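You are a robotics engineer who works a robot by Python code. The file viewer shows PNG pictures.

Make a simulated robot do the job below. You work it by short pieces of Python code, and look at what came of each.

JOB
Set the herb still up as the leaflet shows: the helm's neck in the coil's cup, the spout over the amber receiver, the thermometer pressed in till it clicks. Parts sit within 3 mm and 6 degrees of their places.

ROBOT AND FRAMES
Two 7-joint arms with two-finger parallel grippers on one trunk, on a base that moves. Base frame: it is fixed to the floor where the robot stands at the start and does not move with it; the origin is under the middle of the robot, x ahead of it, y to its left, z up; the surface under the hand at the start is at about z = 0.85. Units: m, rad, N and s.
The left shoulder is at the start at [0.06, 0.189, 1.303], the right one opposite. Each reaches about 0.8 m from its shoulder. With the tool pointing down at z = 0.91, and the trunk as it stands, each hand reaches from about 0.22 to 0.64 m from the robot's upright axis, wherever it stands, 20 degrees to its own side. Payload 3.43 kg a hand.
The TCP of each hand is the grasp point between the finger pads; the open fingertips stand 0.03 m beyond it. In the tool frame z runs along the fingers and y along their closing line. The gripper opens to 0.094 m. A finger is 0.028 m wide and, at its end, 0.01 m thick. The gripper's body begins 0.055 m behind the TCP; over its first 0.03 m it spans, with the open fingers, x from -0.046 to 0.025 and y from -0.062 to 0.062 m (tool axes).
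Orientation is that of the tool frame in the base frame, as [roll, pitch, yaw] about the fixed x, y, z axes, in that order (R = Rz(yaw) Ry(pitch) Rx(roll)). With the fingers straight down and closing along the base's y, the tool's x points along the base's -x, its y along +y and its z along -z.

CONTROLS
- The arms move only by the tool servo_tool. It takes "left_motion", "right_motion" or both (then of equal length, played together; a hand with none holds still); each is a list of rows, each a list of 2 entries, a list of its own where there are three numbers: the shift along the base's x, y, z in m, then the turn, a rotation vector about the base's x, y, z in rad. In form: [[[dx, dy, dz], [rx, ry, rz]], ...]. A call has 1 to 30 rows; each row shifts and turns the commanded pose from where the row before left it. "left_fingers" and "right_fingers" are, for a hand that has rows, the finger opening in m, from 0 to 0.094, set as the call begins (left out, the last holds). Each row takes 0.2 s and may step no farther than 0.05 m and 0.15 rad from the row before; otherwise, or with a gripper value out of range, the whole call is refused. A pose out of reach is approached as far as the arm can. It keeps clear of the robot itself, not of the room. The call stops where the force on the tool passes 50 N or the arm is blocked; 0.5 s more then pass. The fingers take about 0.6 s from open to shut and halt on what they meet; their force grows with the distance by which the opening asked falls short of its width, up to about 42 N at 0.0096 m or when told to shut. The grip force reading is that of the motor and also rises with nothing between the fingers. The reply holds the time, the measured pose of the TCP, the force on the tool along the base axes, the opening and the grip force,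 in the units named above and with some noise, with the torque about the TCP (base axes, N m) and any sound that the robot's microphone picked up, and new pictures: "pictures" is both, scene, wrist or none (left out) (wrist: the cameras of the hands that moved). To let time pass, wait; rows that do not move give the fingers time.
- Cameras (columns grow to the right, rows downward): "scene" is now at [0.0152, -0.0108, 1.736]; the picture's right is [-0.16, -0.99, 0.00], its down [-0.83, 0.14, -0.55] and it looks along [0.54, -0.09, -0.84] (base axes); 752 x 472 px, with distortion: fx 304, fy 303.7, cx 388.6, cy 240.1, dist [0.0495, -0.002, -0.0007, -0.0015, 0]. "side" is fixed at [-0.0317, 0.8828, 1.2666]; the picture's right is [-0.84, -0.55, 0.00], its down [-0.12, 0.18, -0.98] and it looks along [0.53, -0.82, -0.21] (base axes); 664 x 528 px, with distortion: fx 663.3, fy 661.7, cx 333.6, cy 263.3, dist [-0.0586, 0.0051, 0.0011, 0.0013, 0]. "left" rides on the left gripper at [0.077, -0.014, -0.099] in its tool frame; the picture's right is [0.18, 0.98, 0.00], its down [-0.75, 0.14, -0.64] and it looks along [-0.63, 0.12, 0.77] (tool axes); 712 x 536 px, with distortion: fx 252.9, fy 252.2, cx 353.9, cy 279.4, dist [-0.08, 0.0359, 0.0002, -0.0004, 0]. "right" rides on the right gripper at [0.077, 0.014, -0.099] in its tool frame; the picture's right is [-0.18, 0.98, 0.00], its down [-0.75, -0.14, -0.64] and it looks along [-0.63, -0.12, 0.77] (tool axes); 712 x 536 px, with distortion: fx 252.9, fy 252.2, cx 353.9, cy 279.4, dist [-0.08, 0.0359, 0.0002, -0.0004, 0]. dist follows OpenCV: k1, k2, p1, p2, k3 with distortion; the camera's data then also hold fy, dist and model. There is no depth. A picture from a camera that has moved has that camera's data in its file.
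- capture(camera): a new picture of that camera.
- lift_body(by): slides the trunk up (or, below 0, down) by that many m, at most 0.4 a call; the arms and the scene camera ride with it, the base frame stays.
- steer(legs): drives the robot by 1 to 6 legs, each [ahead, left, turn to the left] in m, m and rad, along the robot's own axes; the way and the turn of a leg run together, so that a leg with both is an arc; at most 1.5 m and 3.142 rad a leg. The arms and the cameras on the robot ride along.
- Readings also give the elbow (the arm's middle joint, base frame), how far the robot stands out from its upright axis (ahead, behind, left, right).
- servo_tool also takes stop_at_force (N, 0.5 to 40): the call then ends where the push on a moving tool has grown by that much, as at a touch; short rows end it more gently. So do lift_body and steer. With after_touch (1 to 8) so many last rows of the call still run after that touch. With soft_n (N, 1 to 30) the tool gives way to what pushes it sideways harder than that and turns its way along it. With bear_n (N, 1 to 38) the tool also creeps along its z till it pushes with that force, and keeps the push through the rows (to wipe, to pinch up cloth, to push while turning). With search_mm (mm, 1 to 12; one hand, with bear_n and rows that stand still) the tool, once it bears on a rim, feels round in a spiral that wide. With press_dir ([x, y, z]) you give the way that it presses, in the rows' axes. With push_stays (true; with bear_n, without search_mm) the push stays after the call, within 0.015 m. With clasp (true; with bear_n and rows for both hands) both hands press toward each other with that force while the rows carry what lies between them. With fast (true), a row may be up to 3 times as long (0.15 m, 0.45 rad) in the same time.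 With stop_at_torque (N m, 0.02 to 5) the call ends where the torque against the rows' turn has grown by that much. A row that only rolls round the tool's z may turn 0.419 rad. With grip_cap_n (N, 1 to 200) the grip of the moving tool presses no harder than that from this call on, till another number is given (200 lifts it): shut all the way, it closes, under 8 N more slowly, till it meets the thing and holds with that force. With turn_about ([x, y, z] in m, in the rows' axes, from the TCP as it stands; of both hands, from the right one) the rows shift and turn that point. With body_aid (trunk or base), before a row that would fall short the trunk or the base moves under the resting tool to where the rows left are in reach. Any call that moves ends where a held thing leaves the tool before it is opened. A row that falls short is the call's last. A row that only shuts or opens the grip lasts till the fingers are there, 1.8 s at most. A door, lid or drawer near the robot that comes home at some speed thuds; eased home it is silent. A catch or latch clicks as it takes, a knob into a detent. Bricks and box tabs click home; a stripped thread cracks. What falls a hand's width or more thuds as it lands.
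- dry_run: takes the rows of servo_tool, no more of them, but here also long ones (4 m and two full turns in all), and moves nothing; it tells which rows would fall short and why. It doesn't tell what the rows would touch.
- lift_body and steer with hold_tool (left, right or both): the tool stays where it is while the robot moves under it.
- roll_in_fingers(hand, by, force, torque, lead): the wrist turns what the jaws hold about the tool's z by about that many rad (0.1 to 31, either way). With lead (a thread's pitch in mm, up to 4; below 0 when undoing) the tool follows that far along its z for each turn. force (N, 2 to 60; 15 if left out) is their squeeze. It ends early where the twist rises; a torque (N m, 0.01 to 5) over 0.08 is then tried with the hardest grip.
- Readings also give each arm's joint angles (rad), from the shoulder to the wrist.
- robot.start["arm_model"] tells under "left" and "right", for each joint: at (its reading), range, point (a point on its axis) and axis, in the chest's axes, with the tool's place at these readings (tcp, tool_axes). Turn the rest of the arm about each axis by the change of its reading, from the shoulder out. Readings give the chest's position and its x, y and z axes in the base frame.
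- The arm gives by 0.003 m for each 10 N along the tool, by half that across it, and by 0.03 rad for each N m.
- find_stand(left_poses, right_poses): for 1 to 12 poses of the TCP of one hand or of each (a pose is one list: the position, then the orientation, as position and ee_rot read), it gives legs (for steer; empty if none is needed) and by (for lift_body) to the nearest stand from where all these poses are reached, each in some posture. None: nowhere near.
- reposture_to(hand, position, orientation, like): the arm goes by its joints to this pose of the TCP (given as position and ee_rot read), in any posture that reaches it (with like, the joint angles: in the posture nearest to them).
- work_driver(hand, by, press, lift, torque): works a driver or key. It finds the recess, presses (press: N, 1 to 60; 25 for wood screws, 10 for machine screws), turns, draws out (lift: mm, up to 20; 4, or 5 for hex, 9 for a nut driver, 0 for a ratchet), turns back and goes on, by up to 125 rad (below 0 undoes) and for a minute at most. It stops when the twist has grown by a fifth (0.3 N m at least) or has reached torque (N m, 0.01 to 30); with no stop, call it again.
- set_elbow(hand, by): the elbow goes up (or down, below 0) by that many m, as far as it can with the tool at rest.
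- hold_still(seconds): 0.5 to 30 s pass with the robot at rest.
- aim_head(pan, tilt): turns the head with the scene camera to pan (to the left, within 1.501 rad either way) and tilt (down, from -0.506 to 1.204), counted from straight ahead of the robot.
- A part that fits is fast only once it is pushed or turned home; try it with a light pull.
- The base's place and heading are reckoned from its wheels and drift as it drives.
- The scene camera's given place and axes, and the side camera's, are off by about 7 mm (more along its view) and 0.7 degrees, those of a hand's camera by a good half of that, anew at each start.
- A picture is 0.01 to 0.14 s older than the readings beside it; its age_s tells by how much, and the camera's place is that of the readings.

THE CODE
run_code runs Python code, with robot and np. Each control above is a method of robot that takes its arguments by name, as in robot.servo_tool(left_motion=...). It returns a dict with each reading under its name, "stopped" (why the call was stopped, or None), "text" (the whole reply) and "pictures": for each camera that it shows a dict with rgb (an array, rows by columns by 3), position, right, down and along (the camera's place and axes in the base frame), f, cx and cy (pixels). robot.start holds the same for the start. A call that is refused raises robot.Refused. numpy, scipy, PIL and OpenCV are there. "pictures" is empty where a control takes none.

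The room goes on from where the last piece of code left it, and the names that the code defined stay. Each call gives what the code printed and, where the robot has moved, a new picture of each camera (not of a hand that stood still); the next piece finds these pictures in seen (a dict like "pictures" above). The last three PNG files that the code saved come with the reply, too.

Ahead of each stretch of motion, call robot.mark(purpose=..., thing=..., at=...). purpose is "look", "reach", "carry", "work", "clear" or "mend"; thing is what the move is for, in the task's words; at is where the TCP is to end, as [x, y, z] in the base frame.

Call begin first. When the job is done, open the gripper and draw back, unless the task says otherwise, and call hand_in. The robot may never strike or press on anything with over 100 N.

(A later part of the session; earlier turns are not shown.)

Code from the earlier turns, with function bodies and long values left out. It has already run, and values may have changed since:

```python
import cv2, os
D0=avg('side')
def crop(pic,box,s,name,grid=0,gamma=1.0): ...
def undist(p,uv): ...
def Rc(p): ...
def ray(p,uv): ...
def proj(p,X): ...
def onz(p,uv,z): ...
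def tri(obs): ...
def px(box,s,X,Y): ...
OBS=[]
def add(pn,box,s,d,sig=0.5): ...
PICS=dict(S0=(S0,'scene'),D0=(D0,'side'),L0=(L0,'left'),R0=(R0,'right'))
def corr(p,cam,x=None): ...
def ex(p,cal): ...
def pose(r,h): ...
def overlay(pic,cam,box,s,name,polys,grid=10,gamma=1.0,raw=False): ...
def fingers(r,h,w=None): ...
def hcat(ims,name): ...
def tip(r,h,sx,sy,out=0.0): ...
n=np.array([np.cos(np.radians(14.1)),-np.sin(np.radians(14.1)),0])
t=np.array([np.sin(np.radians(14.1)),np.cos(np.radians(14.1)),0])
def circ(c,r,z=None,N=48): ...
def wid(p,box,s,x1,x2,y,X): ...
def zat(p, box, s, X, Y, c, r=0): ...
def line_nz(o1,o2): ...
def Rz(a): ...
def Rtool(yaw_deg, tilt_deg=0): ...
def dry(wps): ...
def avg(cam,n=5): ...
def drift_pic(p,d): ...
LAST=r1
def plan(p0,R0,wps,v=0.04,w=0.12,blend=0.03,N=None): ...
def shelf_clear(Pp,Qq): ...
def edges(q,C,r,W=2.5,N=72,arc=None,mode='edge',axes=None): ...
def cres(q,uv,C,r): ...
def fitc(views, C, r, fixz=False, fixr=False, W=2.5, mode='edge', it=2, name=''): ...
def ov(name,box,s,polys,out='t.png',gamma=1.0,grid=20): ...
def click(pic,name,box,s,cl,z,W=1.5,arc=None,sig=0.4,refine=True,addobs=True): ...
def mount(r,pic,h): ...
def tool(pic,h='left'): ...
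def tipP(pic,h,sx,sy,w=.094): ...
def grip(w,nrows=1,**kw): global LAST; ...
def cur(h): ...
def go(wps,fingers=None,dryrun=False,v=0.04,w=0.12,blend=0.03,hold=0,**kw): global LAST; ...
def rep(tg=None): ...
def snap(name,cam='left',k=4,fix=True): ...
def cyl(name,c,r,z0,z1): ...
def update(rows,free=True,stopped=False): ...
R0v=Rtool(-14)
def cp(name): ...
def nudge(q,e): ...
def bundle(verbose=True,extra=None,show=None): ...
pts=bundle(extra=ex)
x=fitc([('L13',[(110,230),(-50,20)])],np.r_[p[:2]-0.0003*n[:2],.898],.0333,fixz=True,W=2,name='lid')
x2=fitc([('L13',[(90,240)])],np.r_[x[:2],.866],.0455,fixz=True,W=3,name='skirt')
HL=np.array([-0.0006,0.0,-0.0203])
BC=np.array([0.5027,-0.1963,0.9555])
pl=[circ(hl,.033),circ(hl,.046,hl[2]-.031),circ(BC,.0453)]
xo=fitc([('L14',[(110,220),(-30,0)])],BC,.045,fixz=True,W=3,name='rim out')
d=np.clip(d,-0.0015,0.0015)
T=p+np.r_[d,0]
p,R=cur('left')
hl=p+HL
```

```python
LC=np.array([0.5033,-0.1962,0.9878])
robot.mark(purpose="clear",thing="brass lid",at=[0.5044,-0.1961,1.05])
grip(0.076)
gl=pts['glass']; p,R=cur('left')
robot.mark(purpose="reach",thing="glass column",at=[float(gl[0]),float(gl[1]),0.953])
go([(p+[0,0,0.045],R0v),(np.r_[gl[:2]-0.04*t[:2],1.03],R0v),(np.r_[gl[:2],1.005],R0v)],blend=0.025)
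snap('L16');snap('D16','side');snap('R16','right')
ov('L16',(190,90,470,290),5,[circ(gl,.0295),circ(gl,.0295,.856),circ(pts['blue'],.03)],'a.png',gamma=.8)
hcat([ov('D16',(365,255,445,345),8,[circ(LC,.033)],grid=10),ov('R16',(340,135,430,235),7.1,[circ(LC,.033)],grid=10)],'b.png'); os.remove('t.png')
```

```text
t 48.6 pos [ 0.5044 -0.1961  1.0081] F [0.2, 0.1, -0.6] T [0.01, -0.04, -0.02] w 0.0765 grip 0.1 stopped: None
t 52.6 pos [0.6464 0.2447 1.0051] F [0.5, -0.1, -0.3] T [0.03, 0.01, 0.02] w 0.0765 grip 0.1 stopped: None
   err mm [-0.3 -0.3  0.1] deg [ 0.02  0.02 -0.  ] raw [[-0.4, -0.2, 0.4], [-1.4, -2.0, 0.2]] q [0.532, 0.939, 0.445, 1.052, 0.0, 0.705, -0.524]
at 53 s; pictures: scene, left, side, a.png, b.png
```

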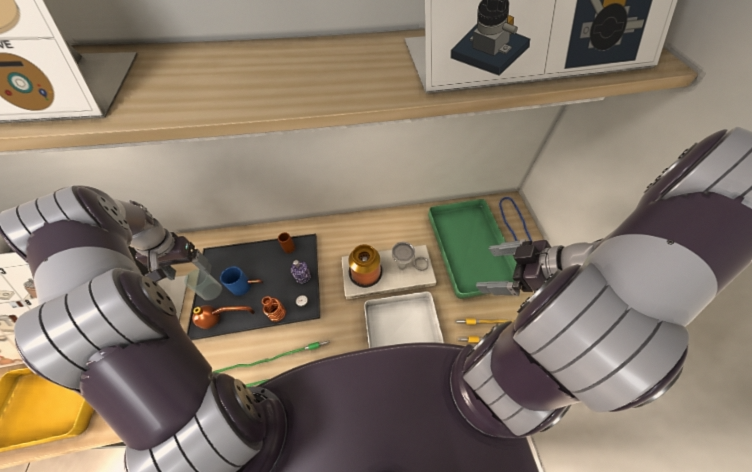

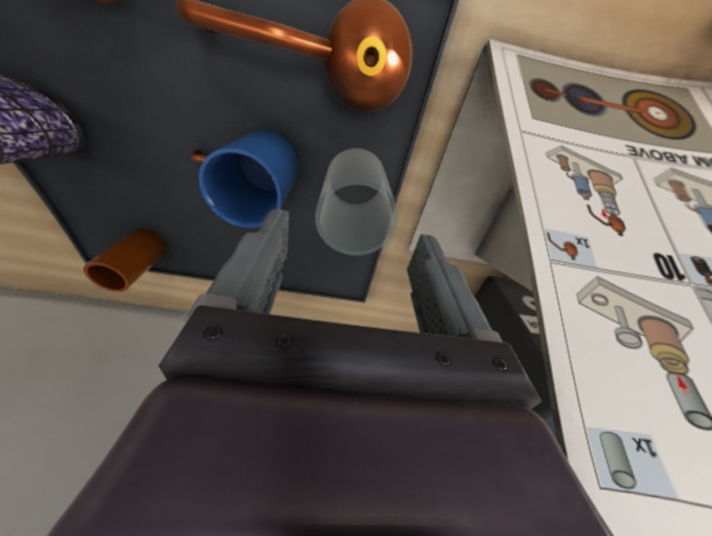

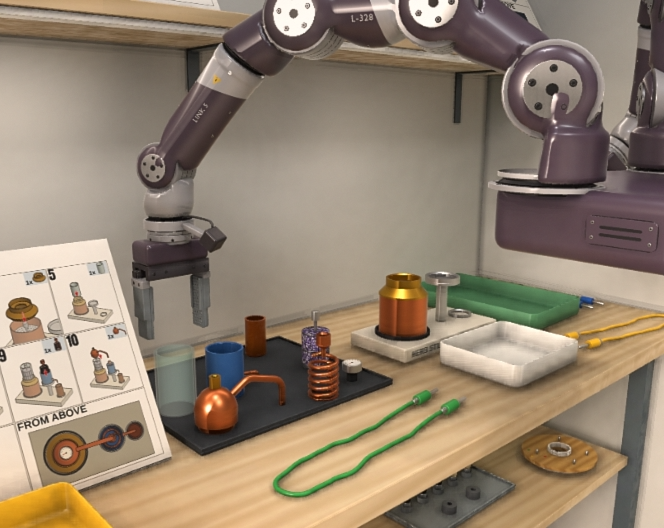

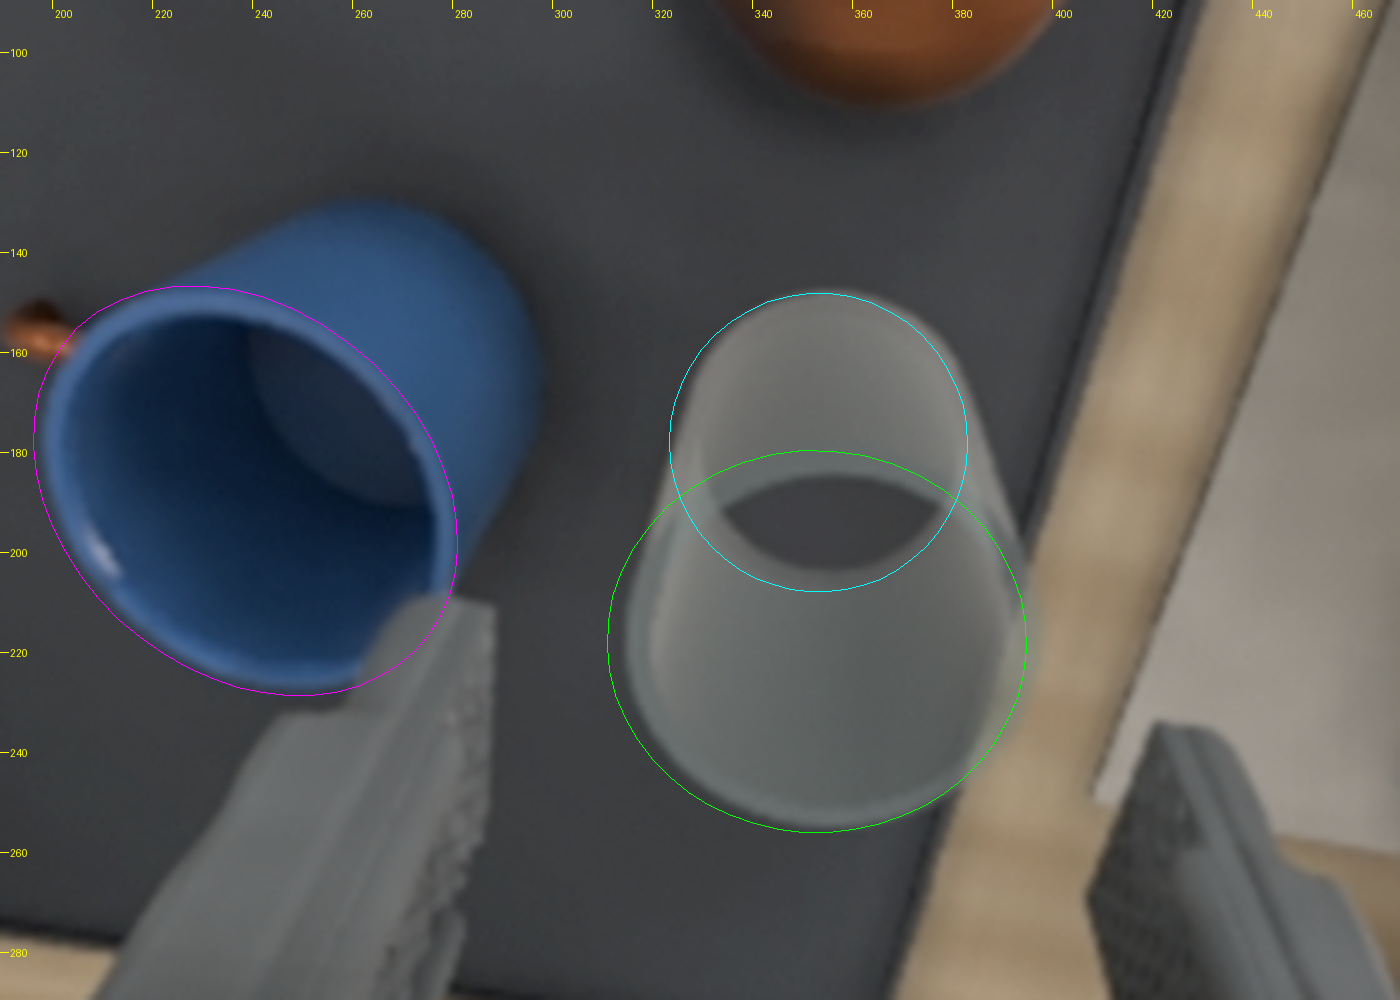

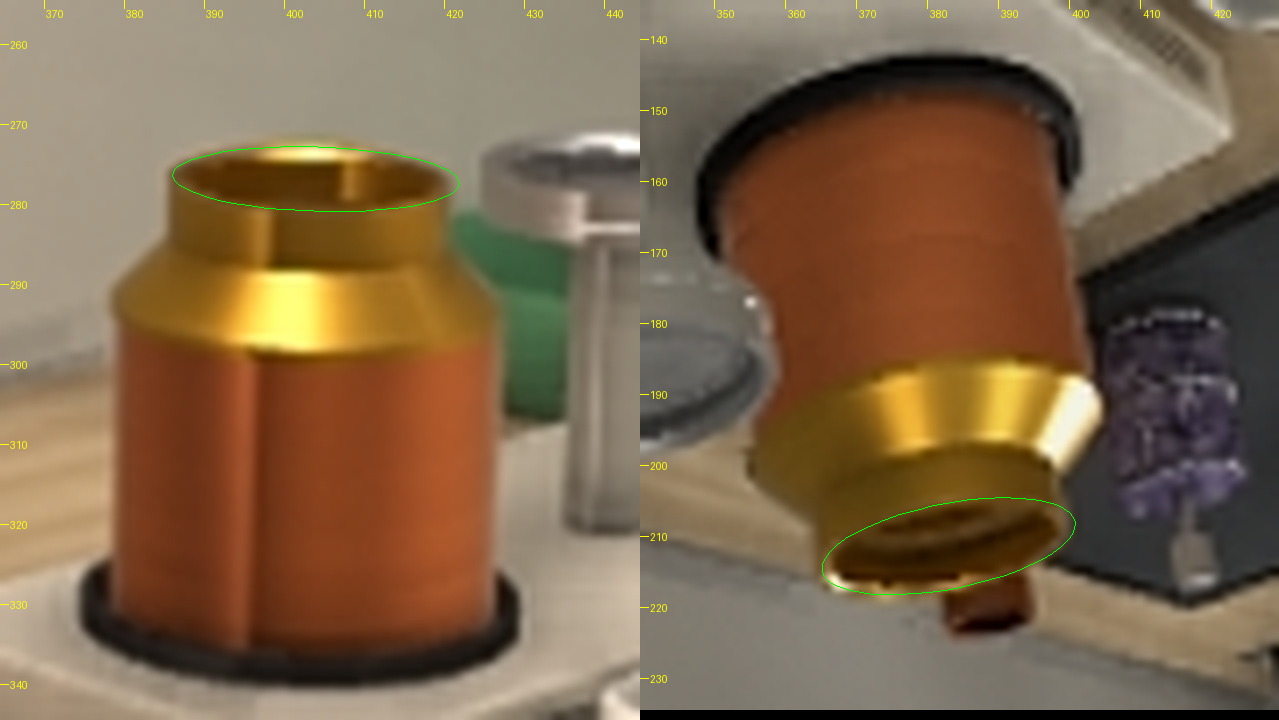

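```python
xg=click('L16','glass',(190,90),5,[(628,630),(825,826),(700,765),(950,775),(1030,650)],.9463,arc=[(-90,60)])
xb=click('L16','blue',(190,90),5,[(42,440),(200,290),(452,520),(300,688)],.9319,arc=[(-20,270)])
im=crop(PICS['L16'][0],(510,45,712,165),7,'t.png',gamma=.8).rotate(180); im.save('a.png')
ov('L16',(165,0,430,125),5,[[pts['helm']],[pts['neck']]],'b.png',gamma=.8)
crop(D0,(20,410,160,490),10,'c.png')
os.remove('t.png')
```

```text
glass clicks [0.6457 0.2469 0.9463] 0.0558
   refined c [0.6477 0.2451 0.9463] dia 0.0534 n 25 med px 0.22
blue clicks [0.6244 0.1648 0.9319] 0.0581
   refined c [0.6246 0.165  0.9319] dia 0.0583 n 52 med px 0.09
at 53 s; pictures: a.png, b.png, c.png
```

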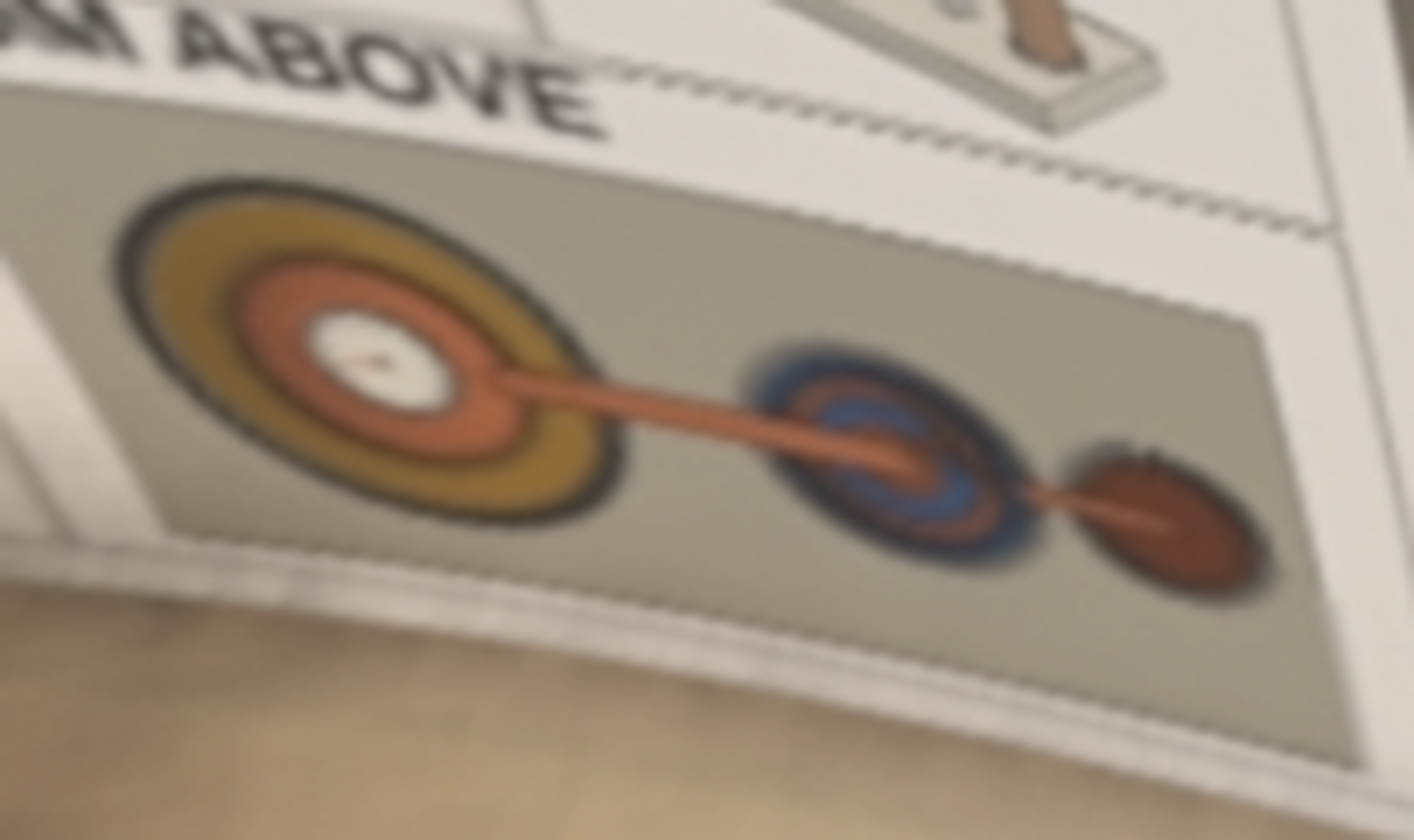

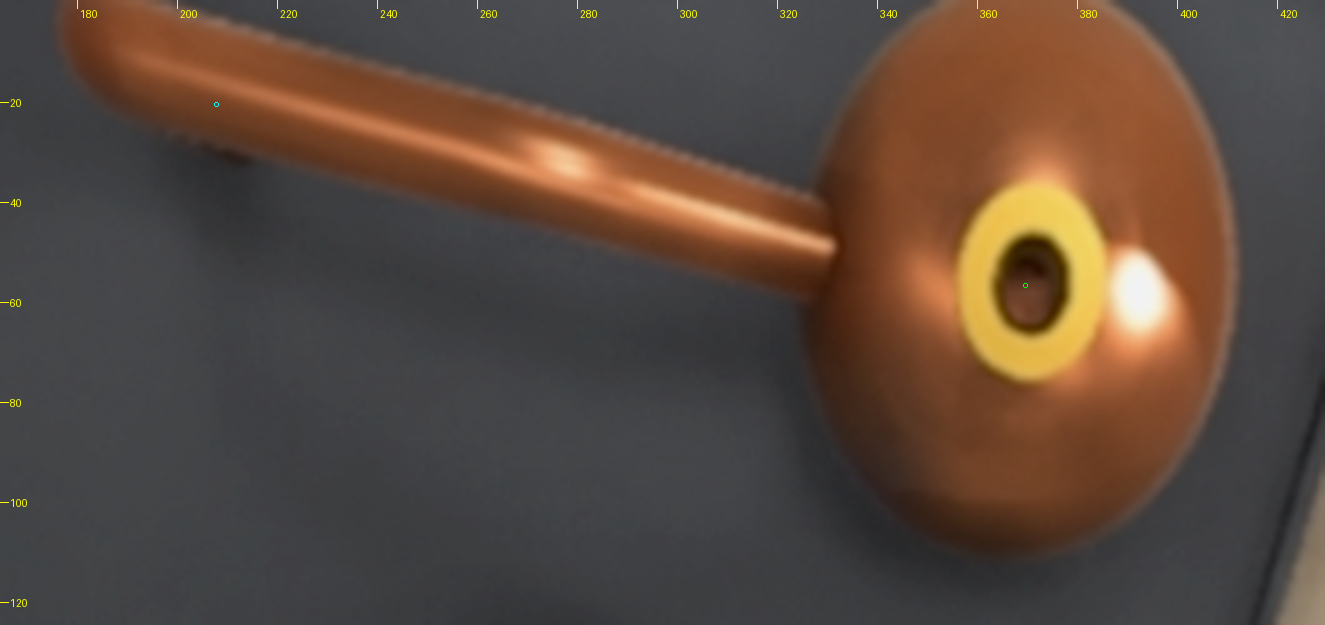

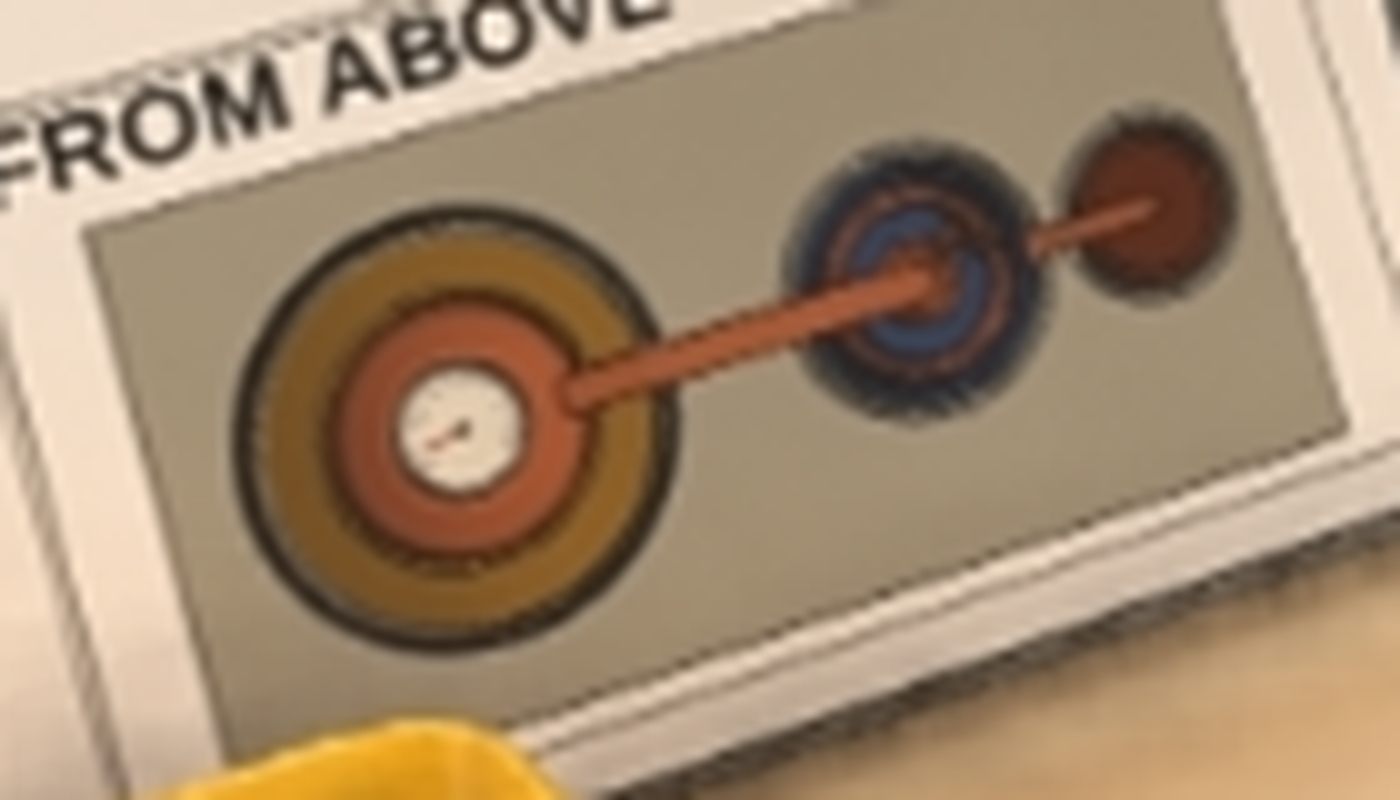

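```python
OBS[:]=[o for o in OBS if not(o[0]=='L16' and o[1]=='glass')]
G=np.array([0.6460,0.2466,0.953])
go([(G+[0,0,0.035],R0v),(G,R0v)],fingers=0.072,v=0.016,blend=0.01)
snap('L17'); p,R=cur('left')
ov('L17',(240,130,470,330),5,[circ(np.r_[G[:2],.9463],.0285),circ(np.r_[G[:2],.856],.0285)],'a.png',gamma=.8)
```

```text
t 53.9 pos [0.6464 0.2463 0.9529] F [-0.1, 0.3, -0.7] T [0.01, -0.01, 0.01] w 0.0726 grip 0.1 stopped: None
   err mm [ 0.4 -0.3 -0.1] deg [ 0.02  0.03 -0.  ] raw [[1.1, -0.5, -0.4], [2.1, -2.0, -0.5]] q [0.534, 1.093, 0.431, 0.953, 0.0, 0.665, -0.527]
at 54 s; pictures: scene, left, side, a.png
```

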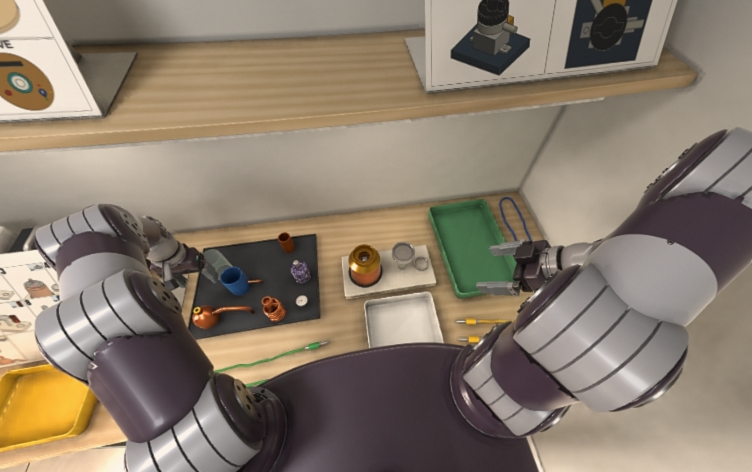

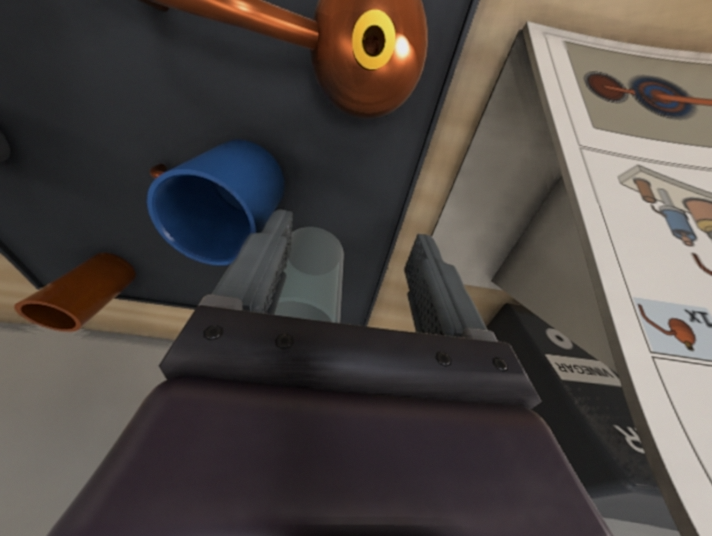

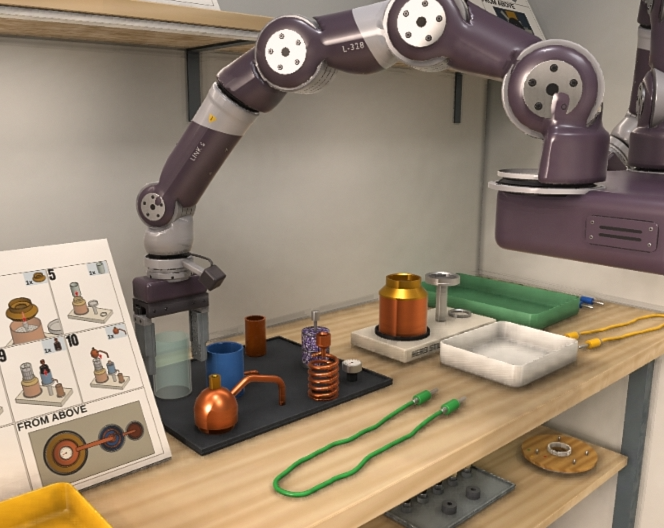

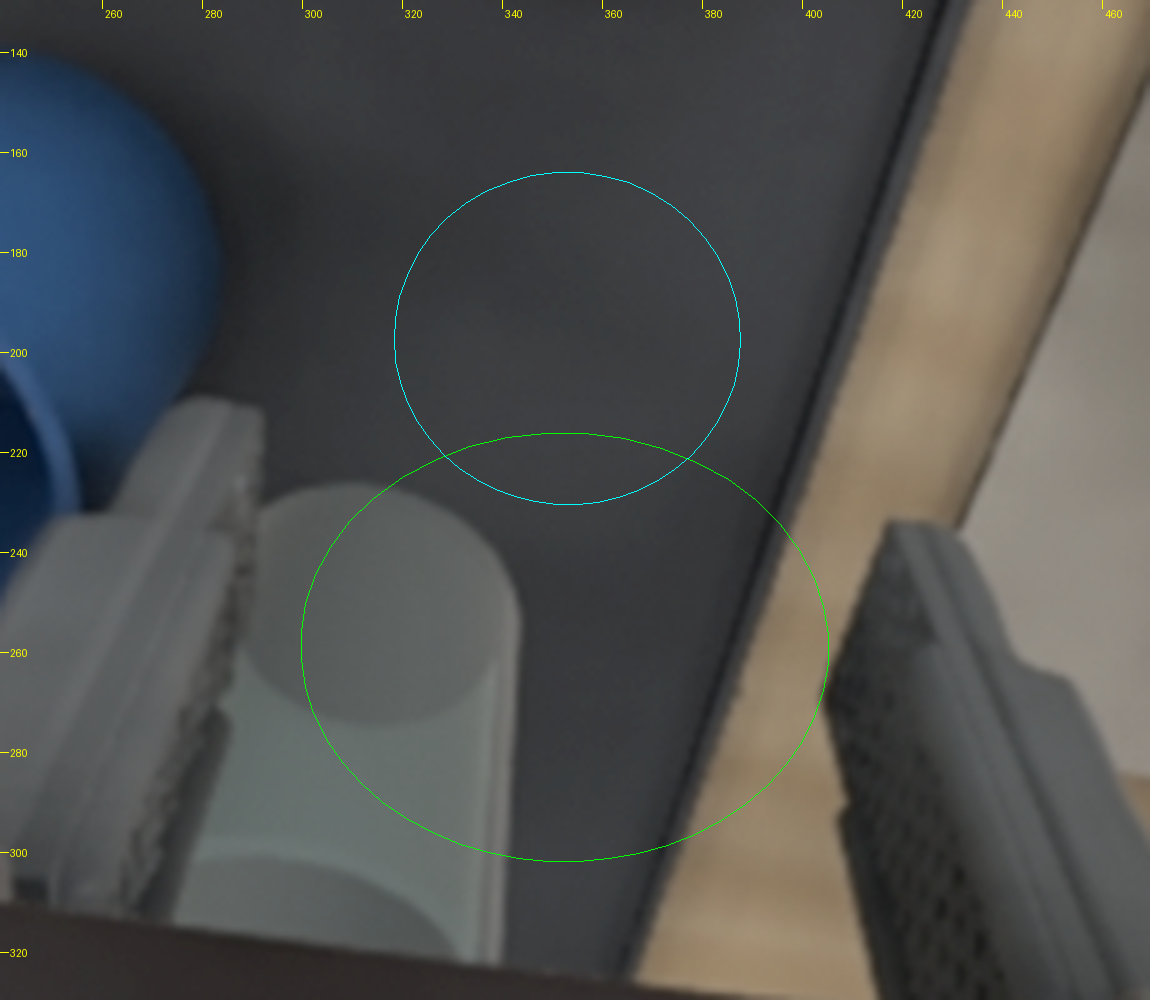

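```python
print(LAST['text'])
snap('L17');snap('D17','side');snap('S17','scene')
x=click('L17','glassfoot',(240,130),5,[(355,481),(521,620),(440,505),(270,510),(500,560)],.856,refine=False,addobs=False)
hcat([ov('D17',(125,300,300,445),4.5,cyl('D17',x,.0285,.856,.946),grid=20),ov('S17',(175,230,275,340),6,cyl('S17',x,.0285,.856,.946))],'a.png')
ov('L17',(0,0,480,345),3,cyl('L17',x,.0285,.856,.946)+[circ(pts['blue'],.029),circ(pts['helm'],.008),circ(pts['recv'],.018)],'b.png',gamma=.7,grid=40); os.remove('t.png')
```

```text
t: 53.9
left_position: [0.6475, 0.2458, 0.9525]
left_ee_rot: [3.14, -0.002, 2.898]
left_ft_force: [-0.1, 0.3, -0.7]
left_torque: [0.01, -0.01, 0.01]
left_gripper_width: 0.0726
left_finger_force: 0.1
left_joint angles: [0.534, 1.093, 0.431, 0.953, 0.0, 0.665, -0.527]
left_elbow: [0.459, 0.1931, 1.3465]
right_position: [0.2687, -0.4307, 1.1316]
right_ee_rot: [3.136, 0.786, -2.445]
right_ft_force: [-0.7, -0.3, -0.4]
right_torque: [0.01, 0.01, -0.02]
right_gripper_width: 0.094
right_finger_force: 0.0
right_joint angles: [1.028, 0.054, 0.932, 1.834, 0.922, 0.951, -2.775]
right_elbow: [0.1224, -0.4077, 1.522]
left joints allow a turn about the tool's z of: [2.443, -3.491]
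trunk travel left (down, up): [-0.877, 0.113]
robot x, y, heading: [0.0678, -0.0567, -0.254]
stands out: [0.542, 0.254, 0.493, 0.486]
chest position: [0.0667, -0.0592, 1.3048]
chest axes: [[0.9683, -0.2498, -0.0014], [0.2498, 0.9683, -0.0002], [0.0014, -0.0001, 1.0]]
head pan, tilt: [-0.164, 0.993]
stops so far: 1
glassfoot clicks [0.6962 0.206  0.856 ] 0.0566
at 54 s; pictures: a.png, b.png
```

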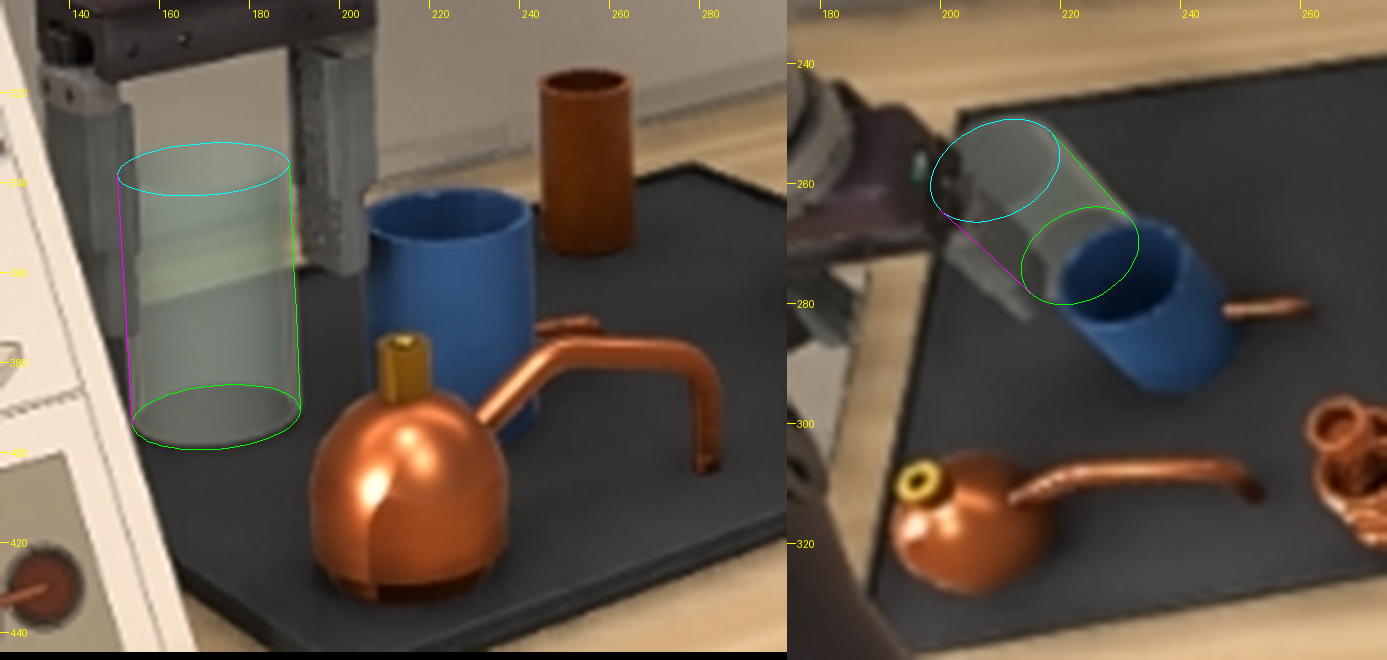

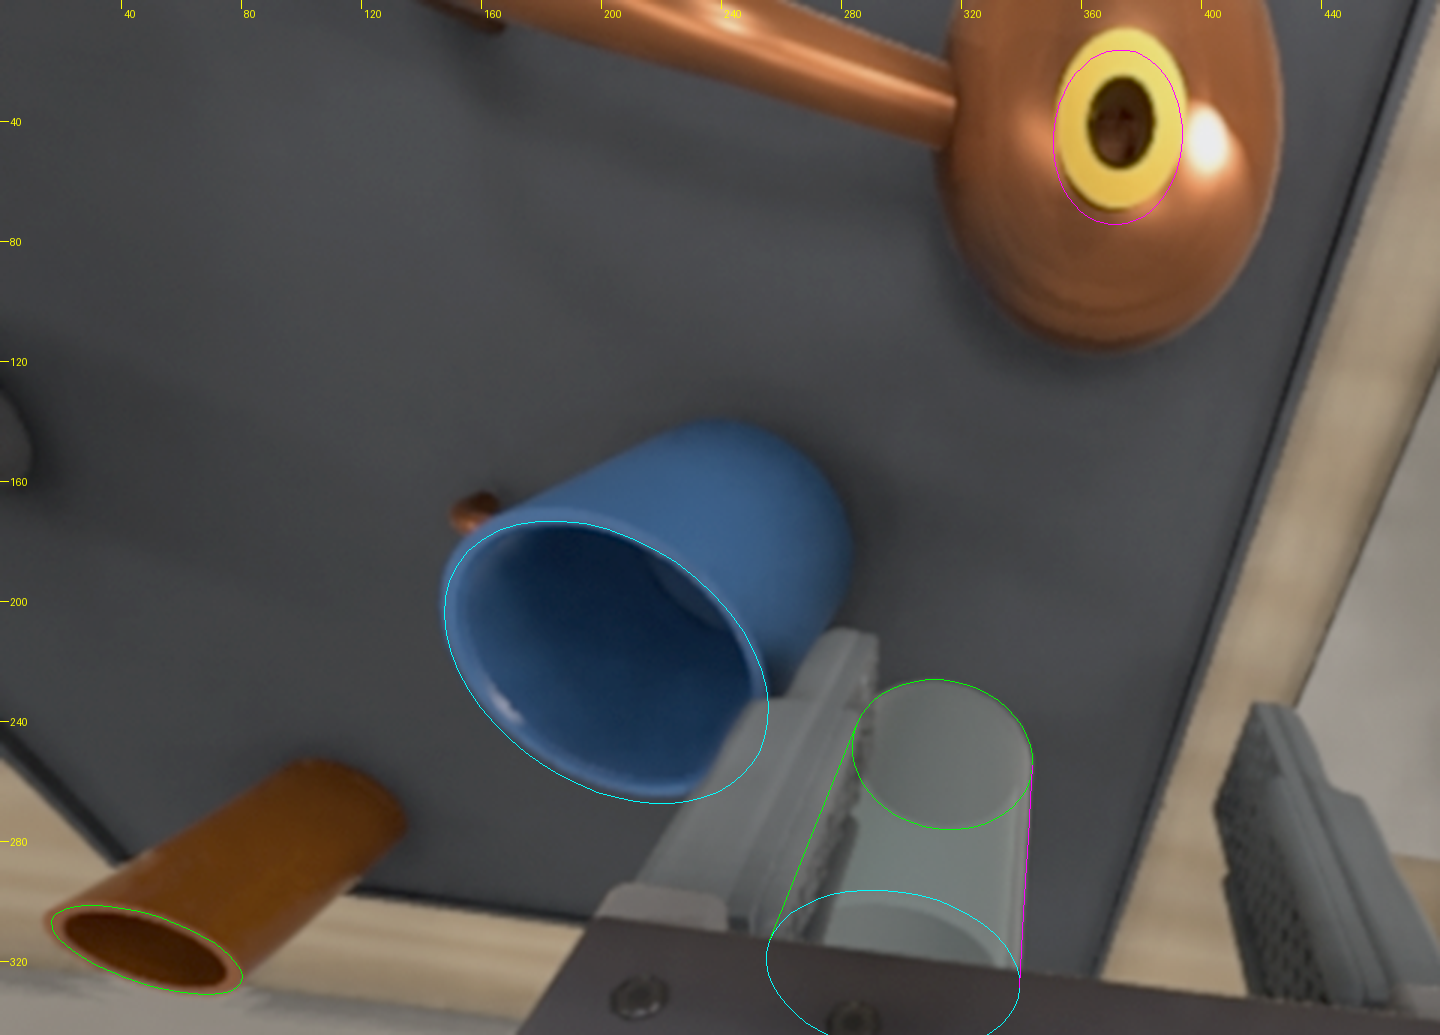

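```python
gl=np.array([0.6966,0.2059,0.9463]); p,R=cur('left')
robot.mark(purpose="mend",thing="glass column (it stands 6 cm from where it was)",at=[0.6966,0.2059,0.953])
go([(p+[0,0,0.042],R0v),(np.r_[gl[:2],0.992],R0v)],blend=0.015,v=0.025)
snap('L18'); p,R=cur('left')
ov('L18',(240,130,470,300),5,[circ(gl,.0285),circ(gl,.0285,.856)],'a.png',gamma=.8)
```

```text
t 55.6 pos [0.6967 0.206  0.992 ] F [0.6, -0.1, 0.0] T [0.02, 0.01, -0.09] w 0.0726 grip 0.0 stopped: None
   err mm [0.1 0.1 0. ] deg [0.01 0.   0.  ] raw [[1.1, 0.9, -0.3], [-0.1, -0.4, 0.8]] q [0.438, 1.161, 0.305, 0.826, 0.002, 0.85, -0.431]
at 56 s; pictures: scene, left, side, a.png
```

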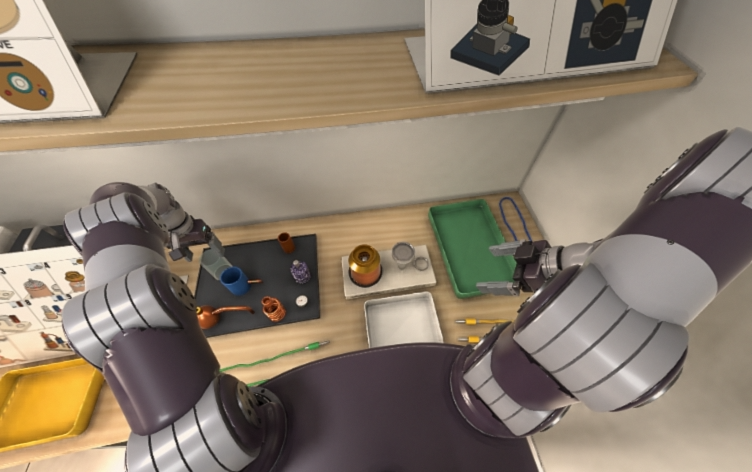

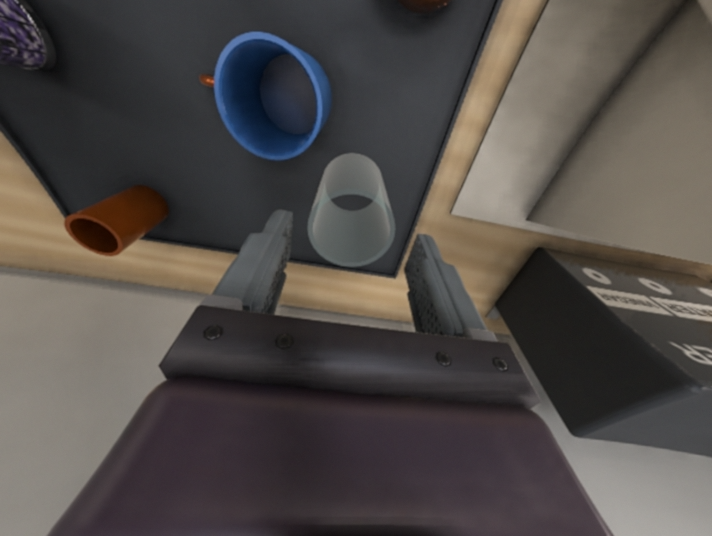

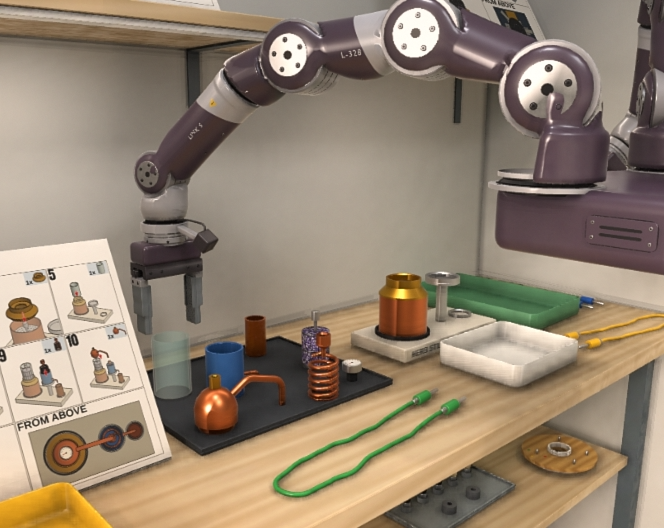

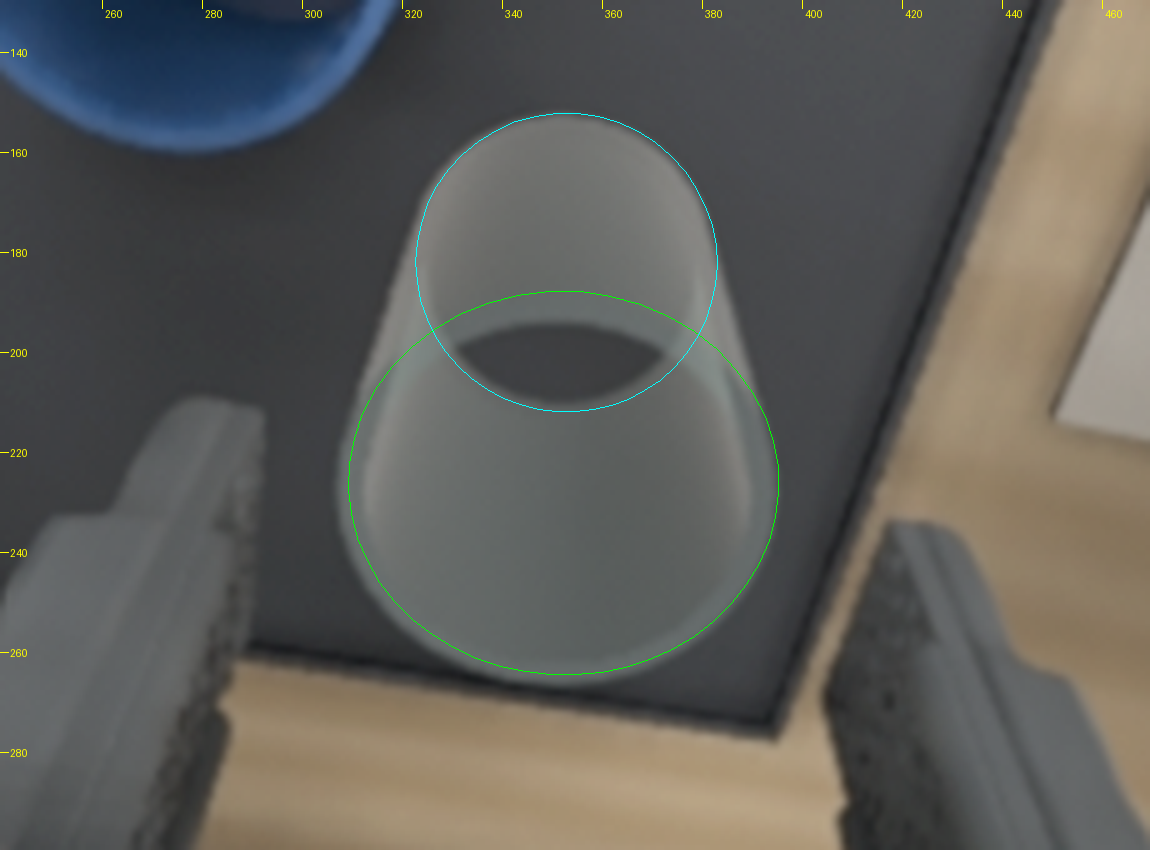

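```python
G=np.r_[gl[:2]+0.0008*n[:2]-0.0005*t[:2],0.953]
robot.mark(purpose="reach",thing="glass column",at=[float(a) for a in G])
go([(G,R0v)],v=0.014)
snap('L19'); p,R=cur('left')
x=fitc([('L19',[(-90,60)])],np.r_[G[:2],.9463],.029,fixz=True,W=3,name='glass'); print((x[:3]-p)*1e3)
ov('L19',(240,130,470,330),5,[circ(x[:3],x[3]),circ(x[:3],x[3],.856)],'a.png',gamma=.8)
```

```text
t 57.0 pos [0.6973 0.2052 0.9526] F [-0.8, -0.1, 0.8] T [-0.03, 0.01, -0.02] w 0.0726 grip 0.0 stopped: None
   err mm [ 0.  -0.  -0.4] deg [-0.   -0.   -0.01] raw [[-0.3, -0.4, -2.8], [0.3, -0.0, -0.9]] q [0.436, 1.283, 0.286, 0.749, 0.003, 0.822, -0.431]
glass c [0.6984 0.2052 0.9463] dia 0.0598 n 29 med px 0.1
[ 1.12595154e+00 -3.34592952e-04 -6.31715687e+00]
at 57 s; pictures: scene, left, side, a.png
```

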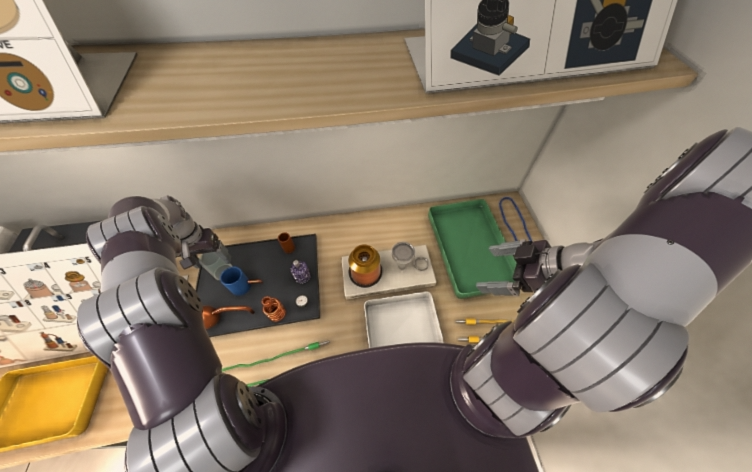

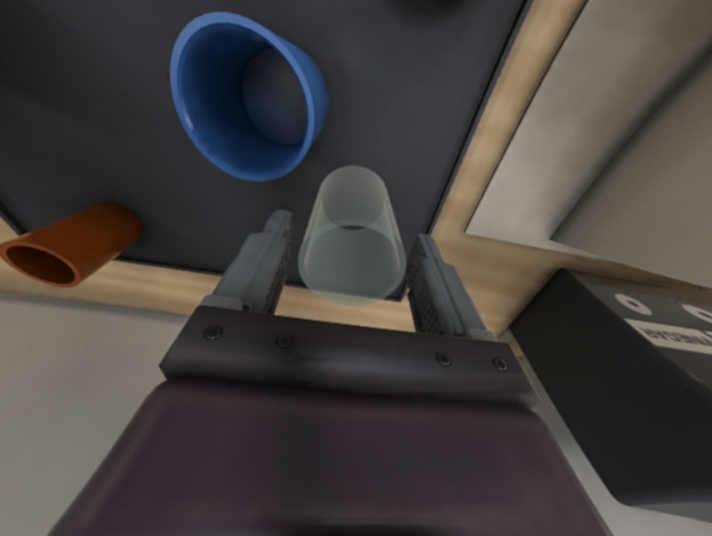

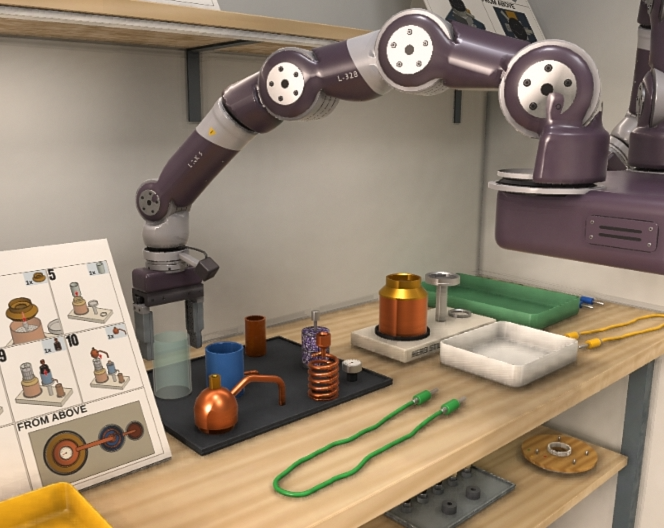

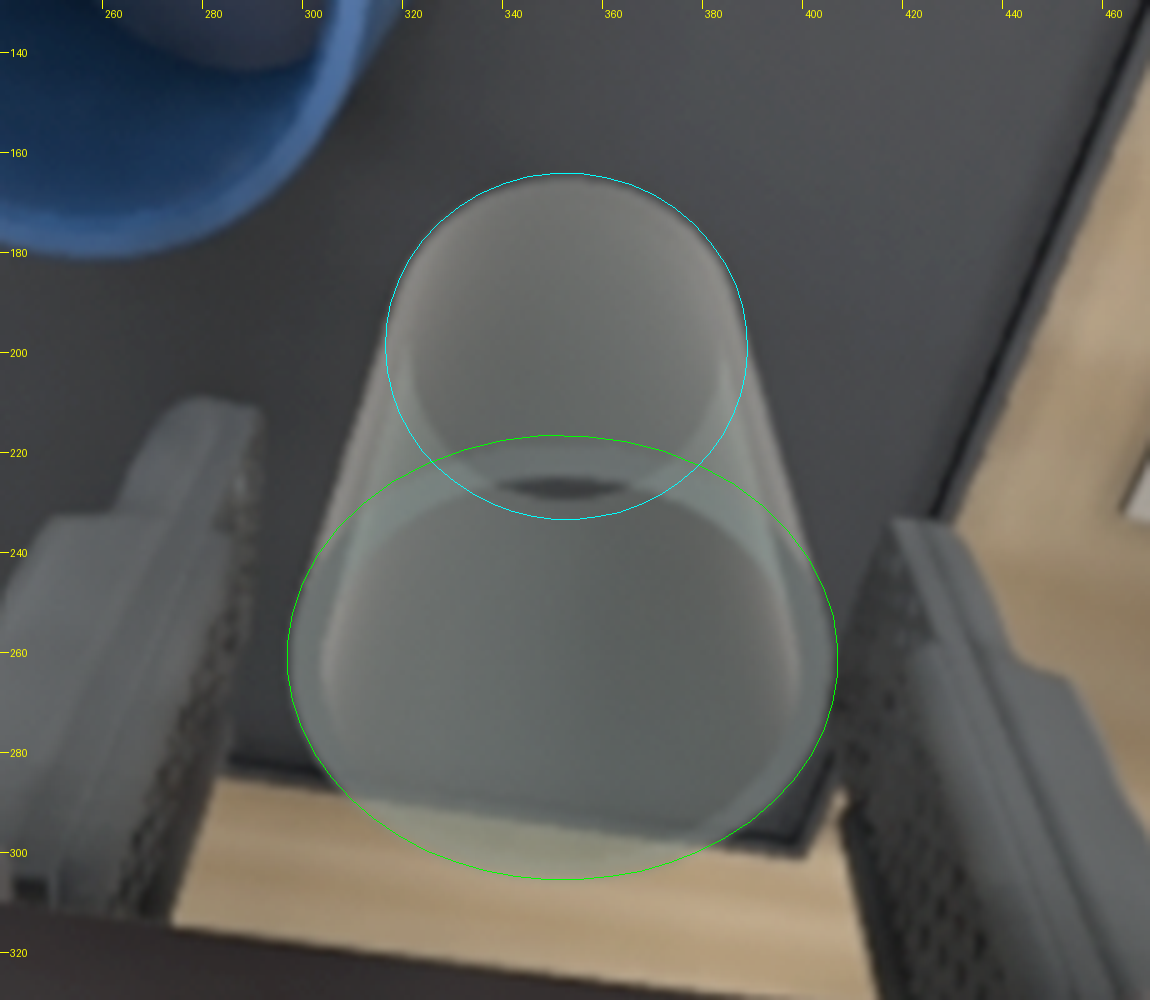

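```python
grip(0.0,grip_cap_n=15)
snap('L19'); p,R=cur('left')
assert 0.052<LAST['left_gripper_width']<0.062
xf=fitc([('L19',[(90,240)])],np.r_[p[:2],.856],.029,fixz=True,W=3,name='foot'); xt=fitc([('L19',[(-70,40)])],np.r_[p[:2],.9463],.0295,fixz=True,fixr=True,W=3,name='top')
print((xf[:3]-p)*1e3,(xt[:3]-p)*1e3); HG=np.r_[xf[:2]-p[:2],.856-p[2]]
T=np.r_[LC[:2]-HG[:2],1.098]
robot.mark(purpose="carry",thing="glass column",at=[float(T[0]),float(T[1]),1.072])
go([(p+[0,0,0.10],R0v),([0.59,0.06,1.095],R0v),(np.r_[T[:2],1.112],R0v),(T,R0v)],blend=0.02)
snap('L20');snap('R20','right');snap('D20','side'); p,R=cur('left'); hg=p+HG
ov('L20',(280,120,430,310),6,[circ(hg,.029),circ(LC,.033),circ(LC,.030),circ(LC,.046,.957)],'b.png',gamma=.7)
hcat([ov('D20',(370,205,440,305),7,cyl('D20',hg,.029,hg[2],hg[2]+.09)+[circ(LC,.033)],grid=10),ov('R20',(345,180,435,280),7,cyl('R20',hg,.029,hg[2],hg[2]+.09)+[circ(LC,.033)],grid=10)],'a.png'); os.remove('t.png')
```

```text
t 58.7 pos [0.6973 0.2052 0.9526] F [0.5, -0.3, 1.5] T [-0.02, -0.04, -0.01] w 0.057 grip 12.2 stopped: None
foot c [0.6983 0.2048 0.856 ] dia 0.0593 n 30 med px 0.08
top c [0.6984 0.2048 0.9463] dia 0.059 n 21 med px 0.21
[  1.09178098  -0.42471553 -96.61715687] [ 1.12658205 -0.34433045 -6.31715687]
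t 63.0 pos [ 0.5022 -0.1957  1.098 ] F [-0.2, 0.1, -0.1] T [-0.01, -0.04, 0.04] w 0.057 grip 12.0 stopped: None
   err mm [-0.   0.1  0. ] deg [ 0.   -0.03 -0.02] raw [[0.5, 0.4, -0.7], [-0.6, 0.8, 0.7]] q [-0.489, 0.571, 0.503, 1.346, 0.0, 0.717, 0.496]
at 63 s; pictures: scene, left, side, b.png, a.png
```

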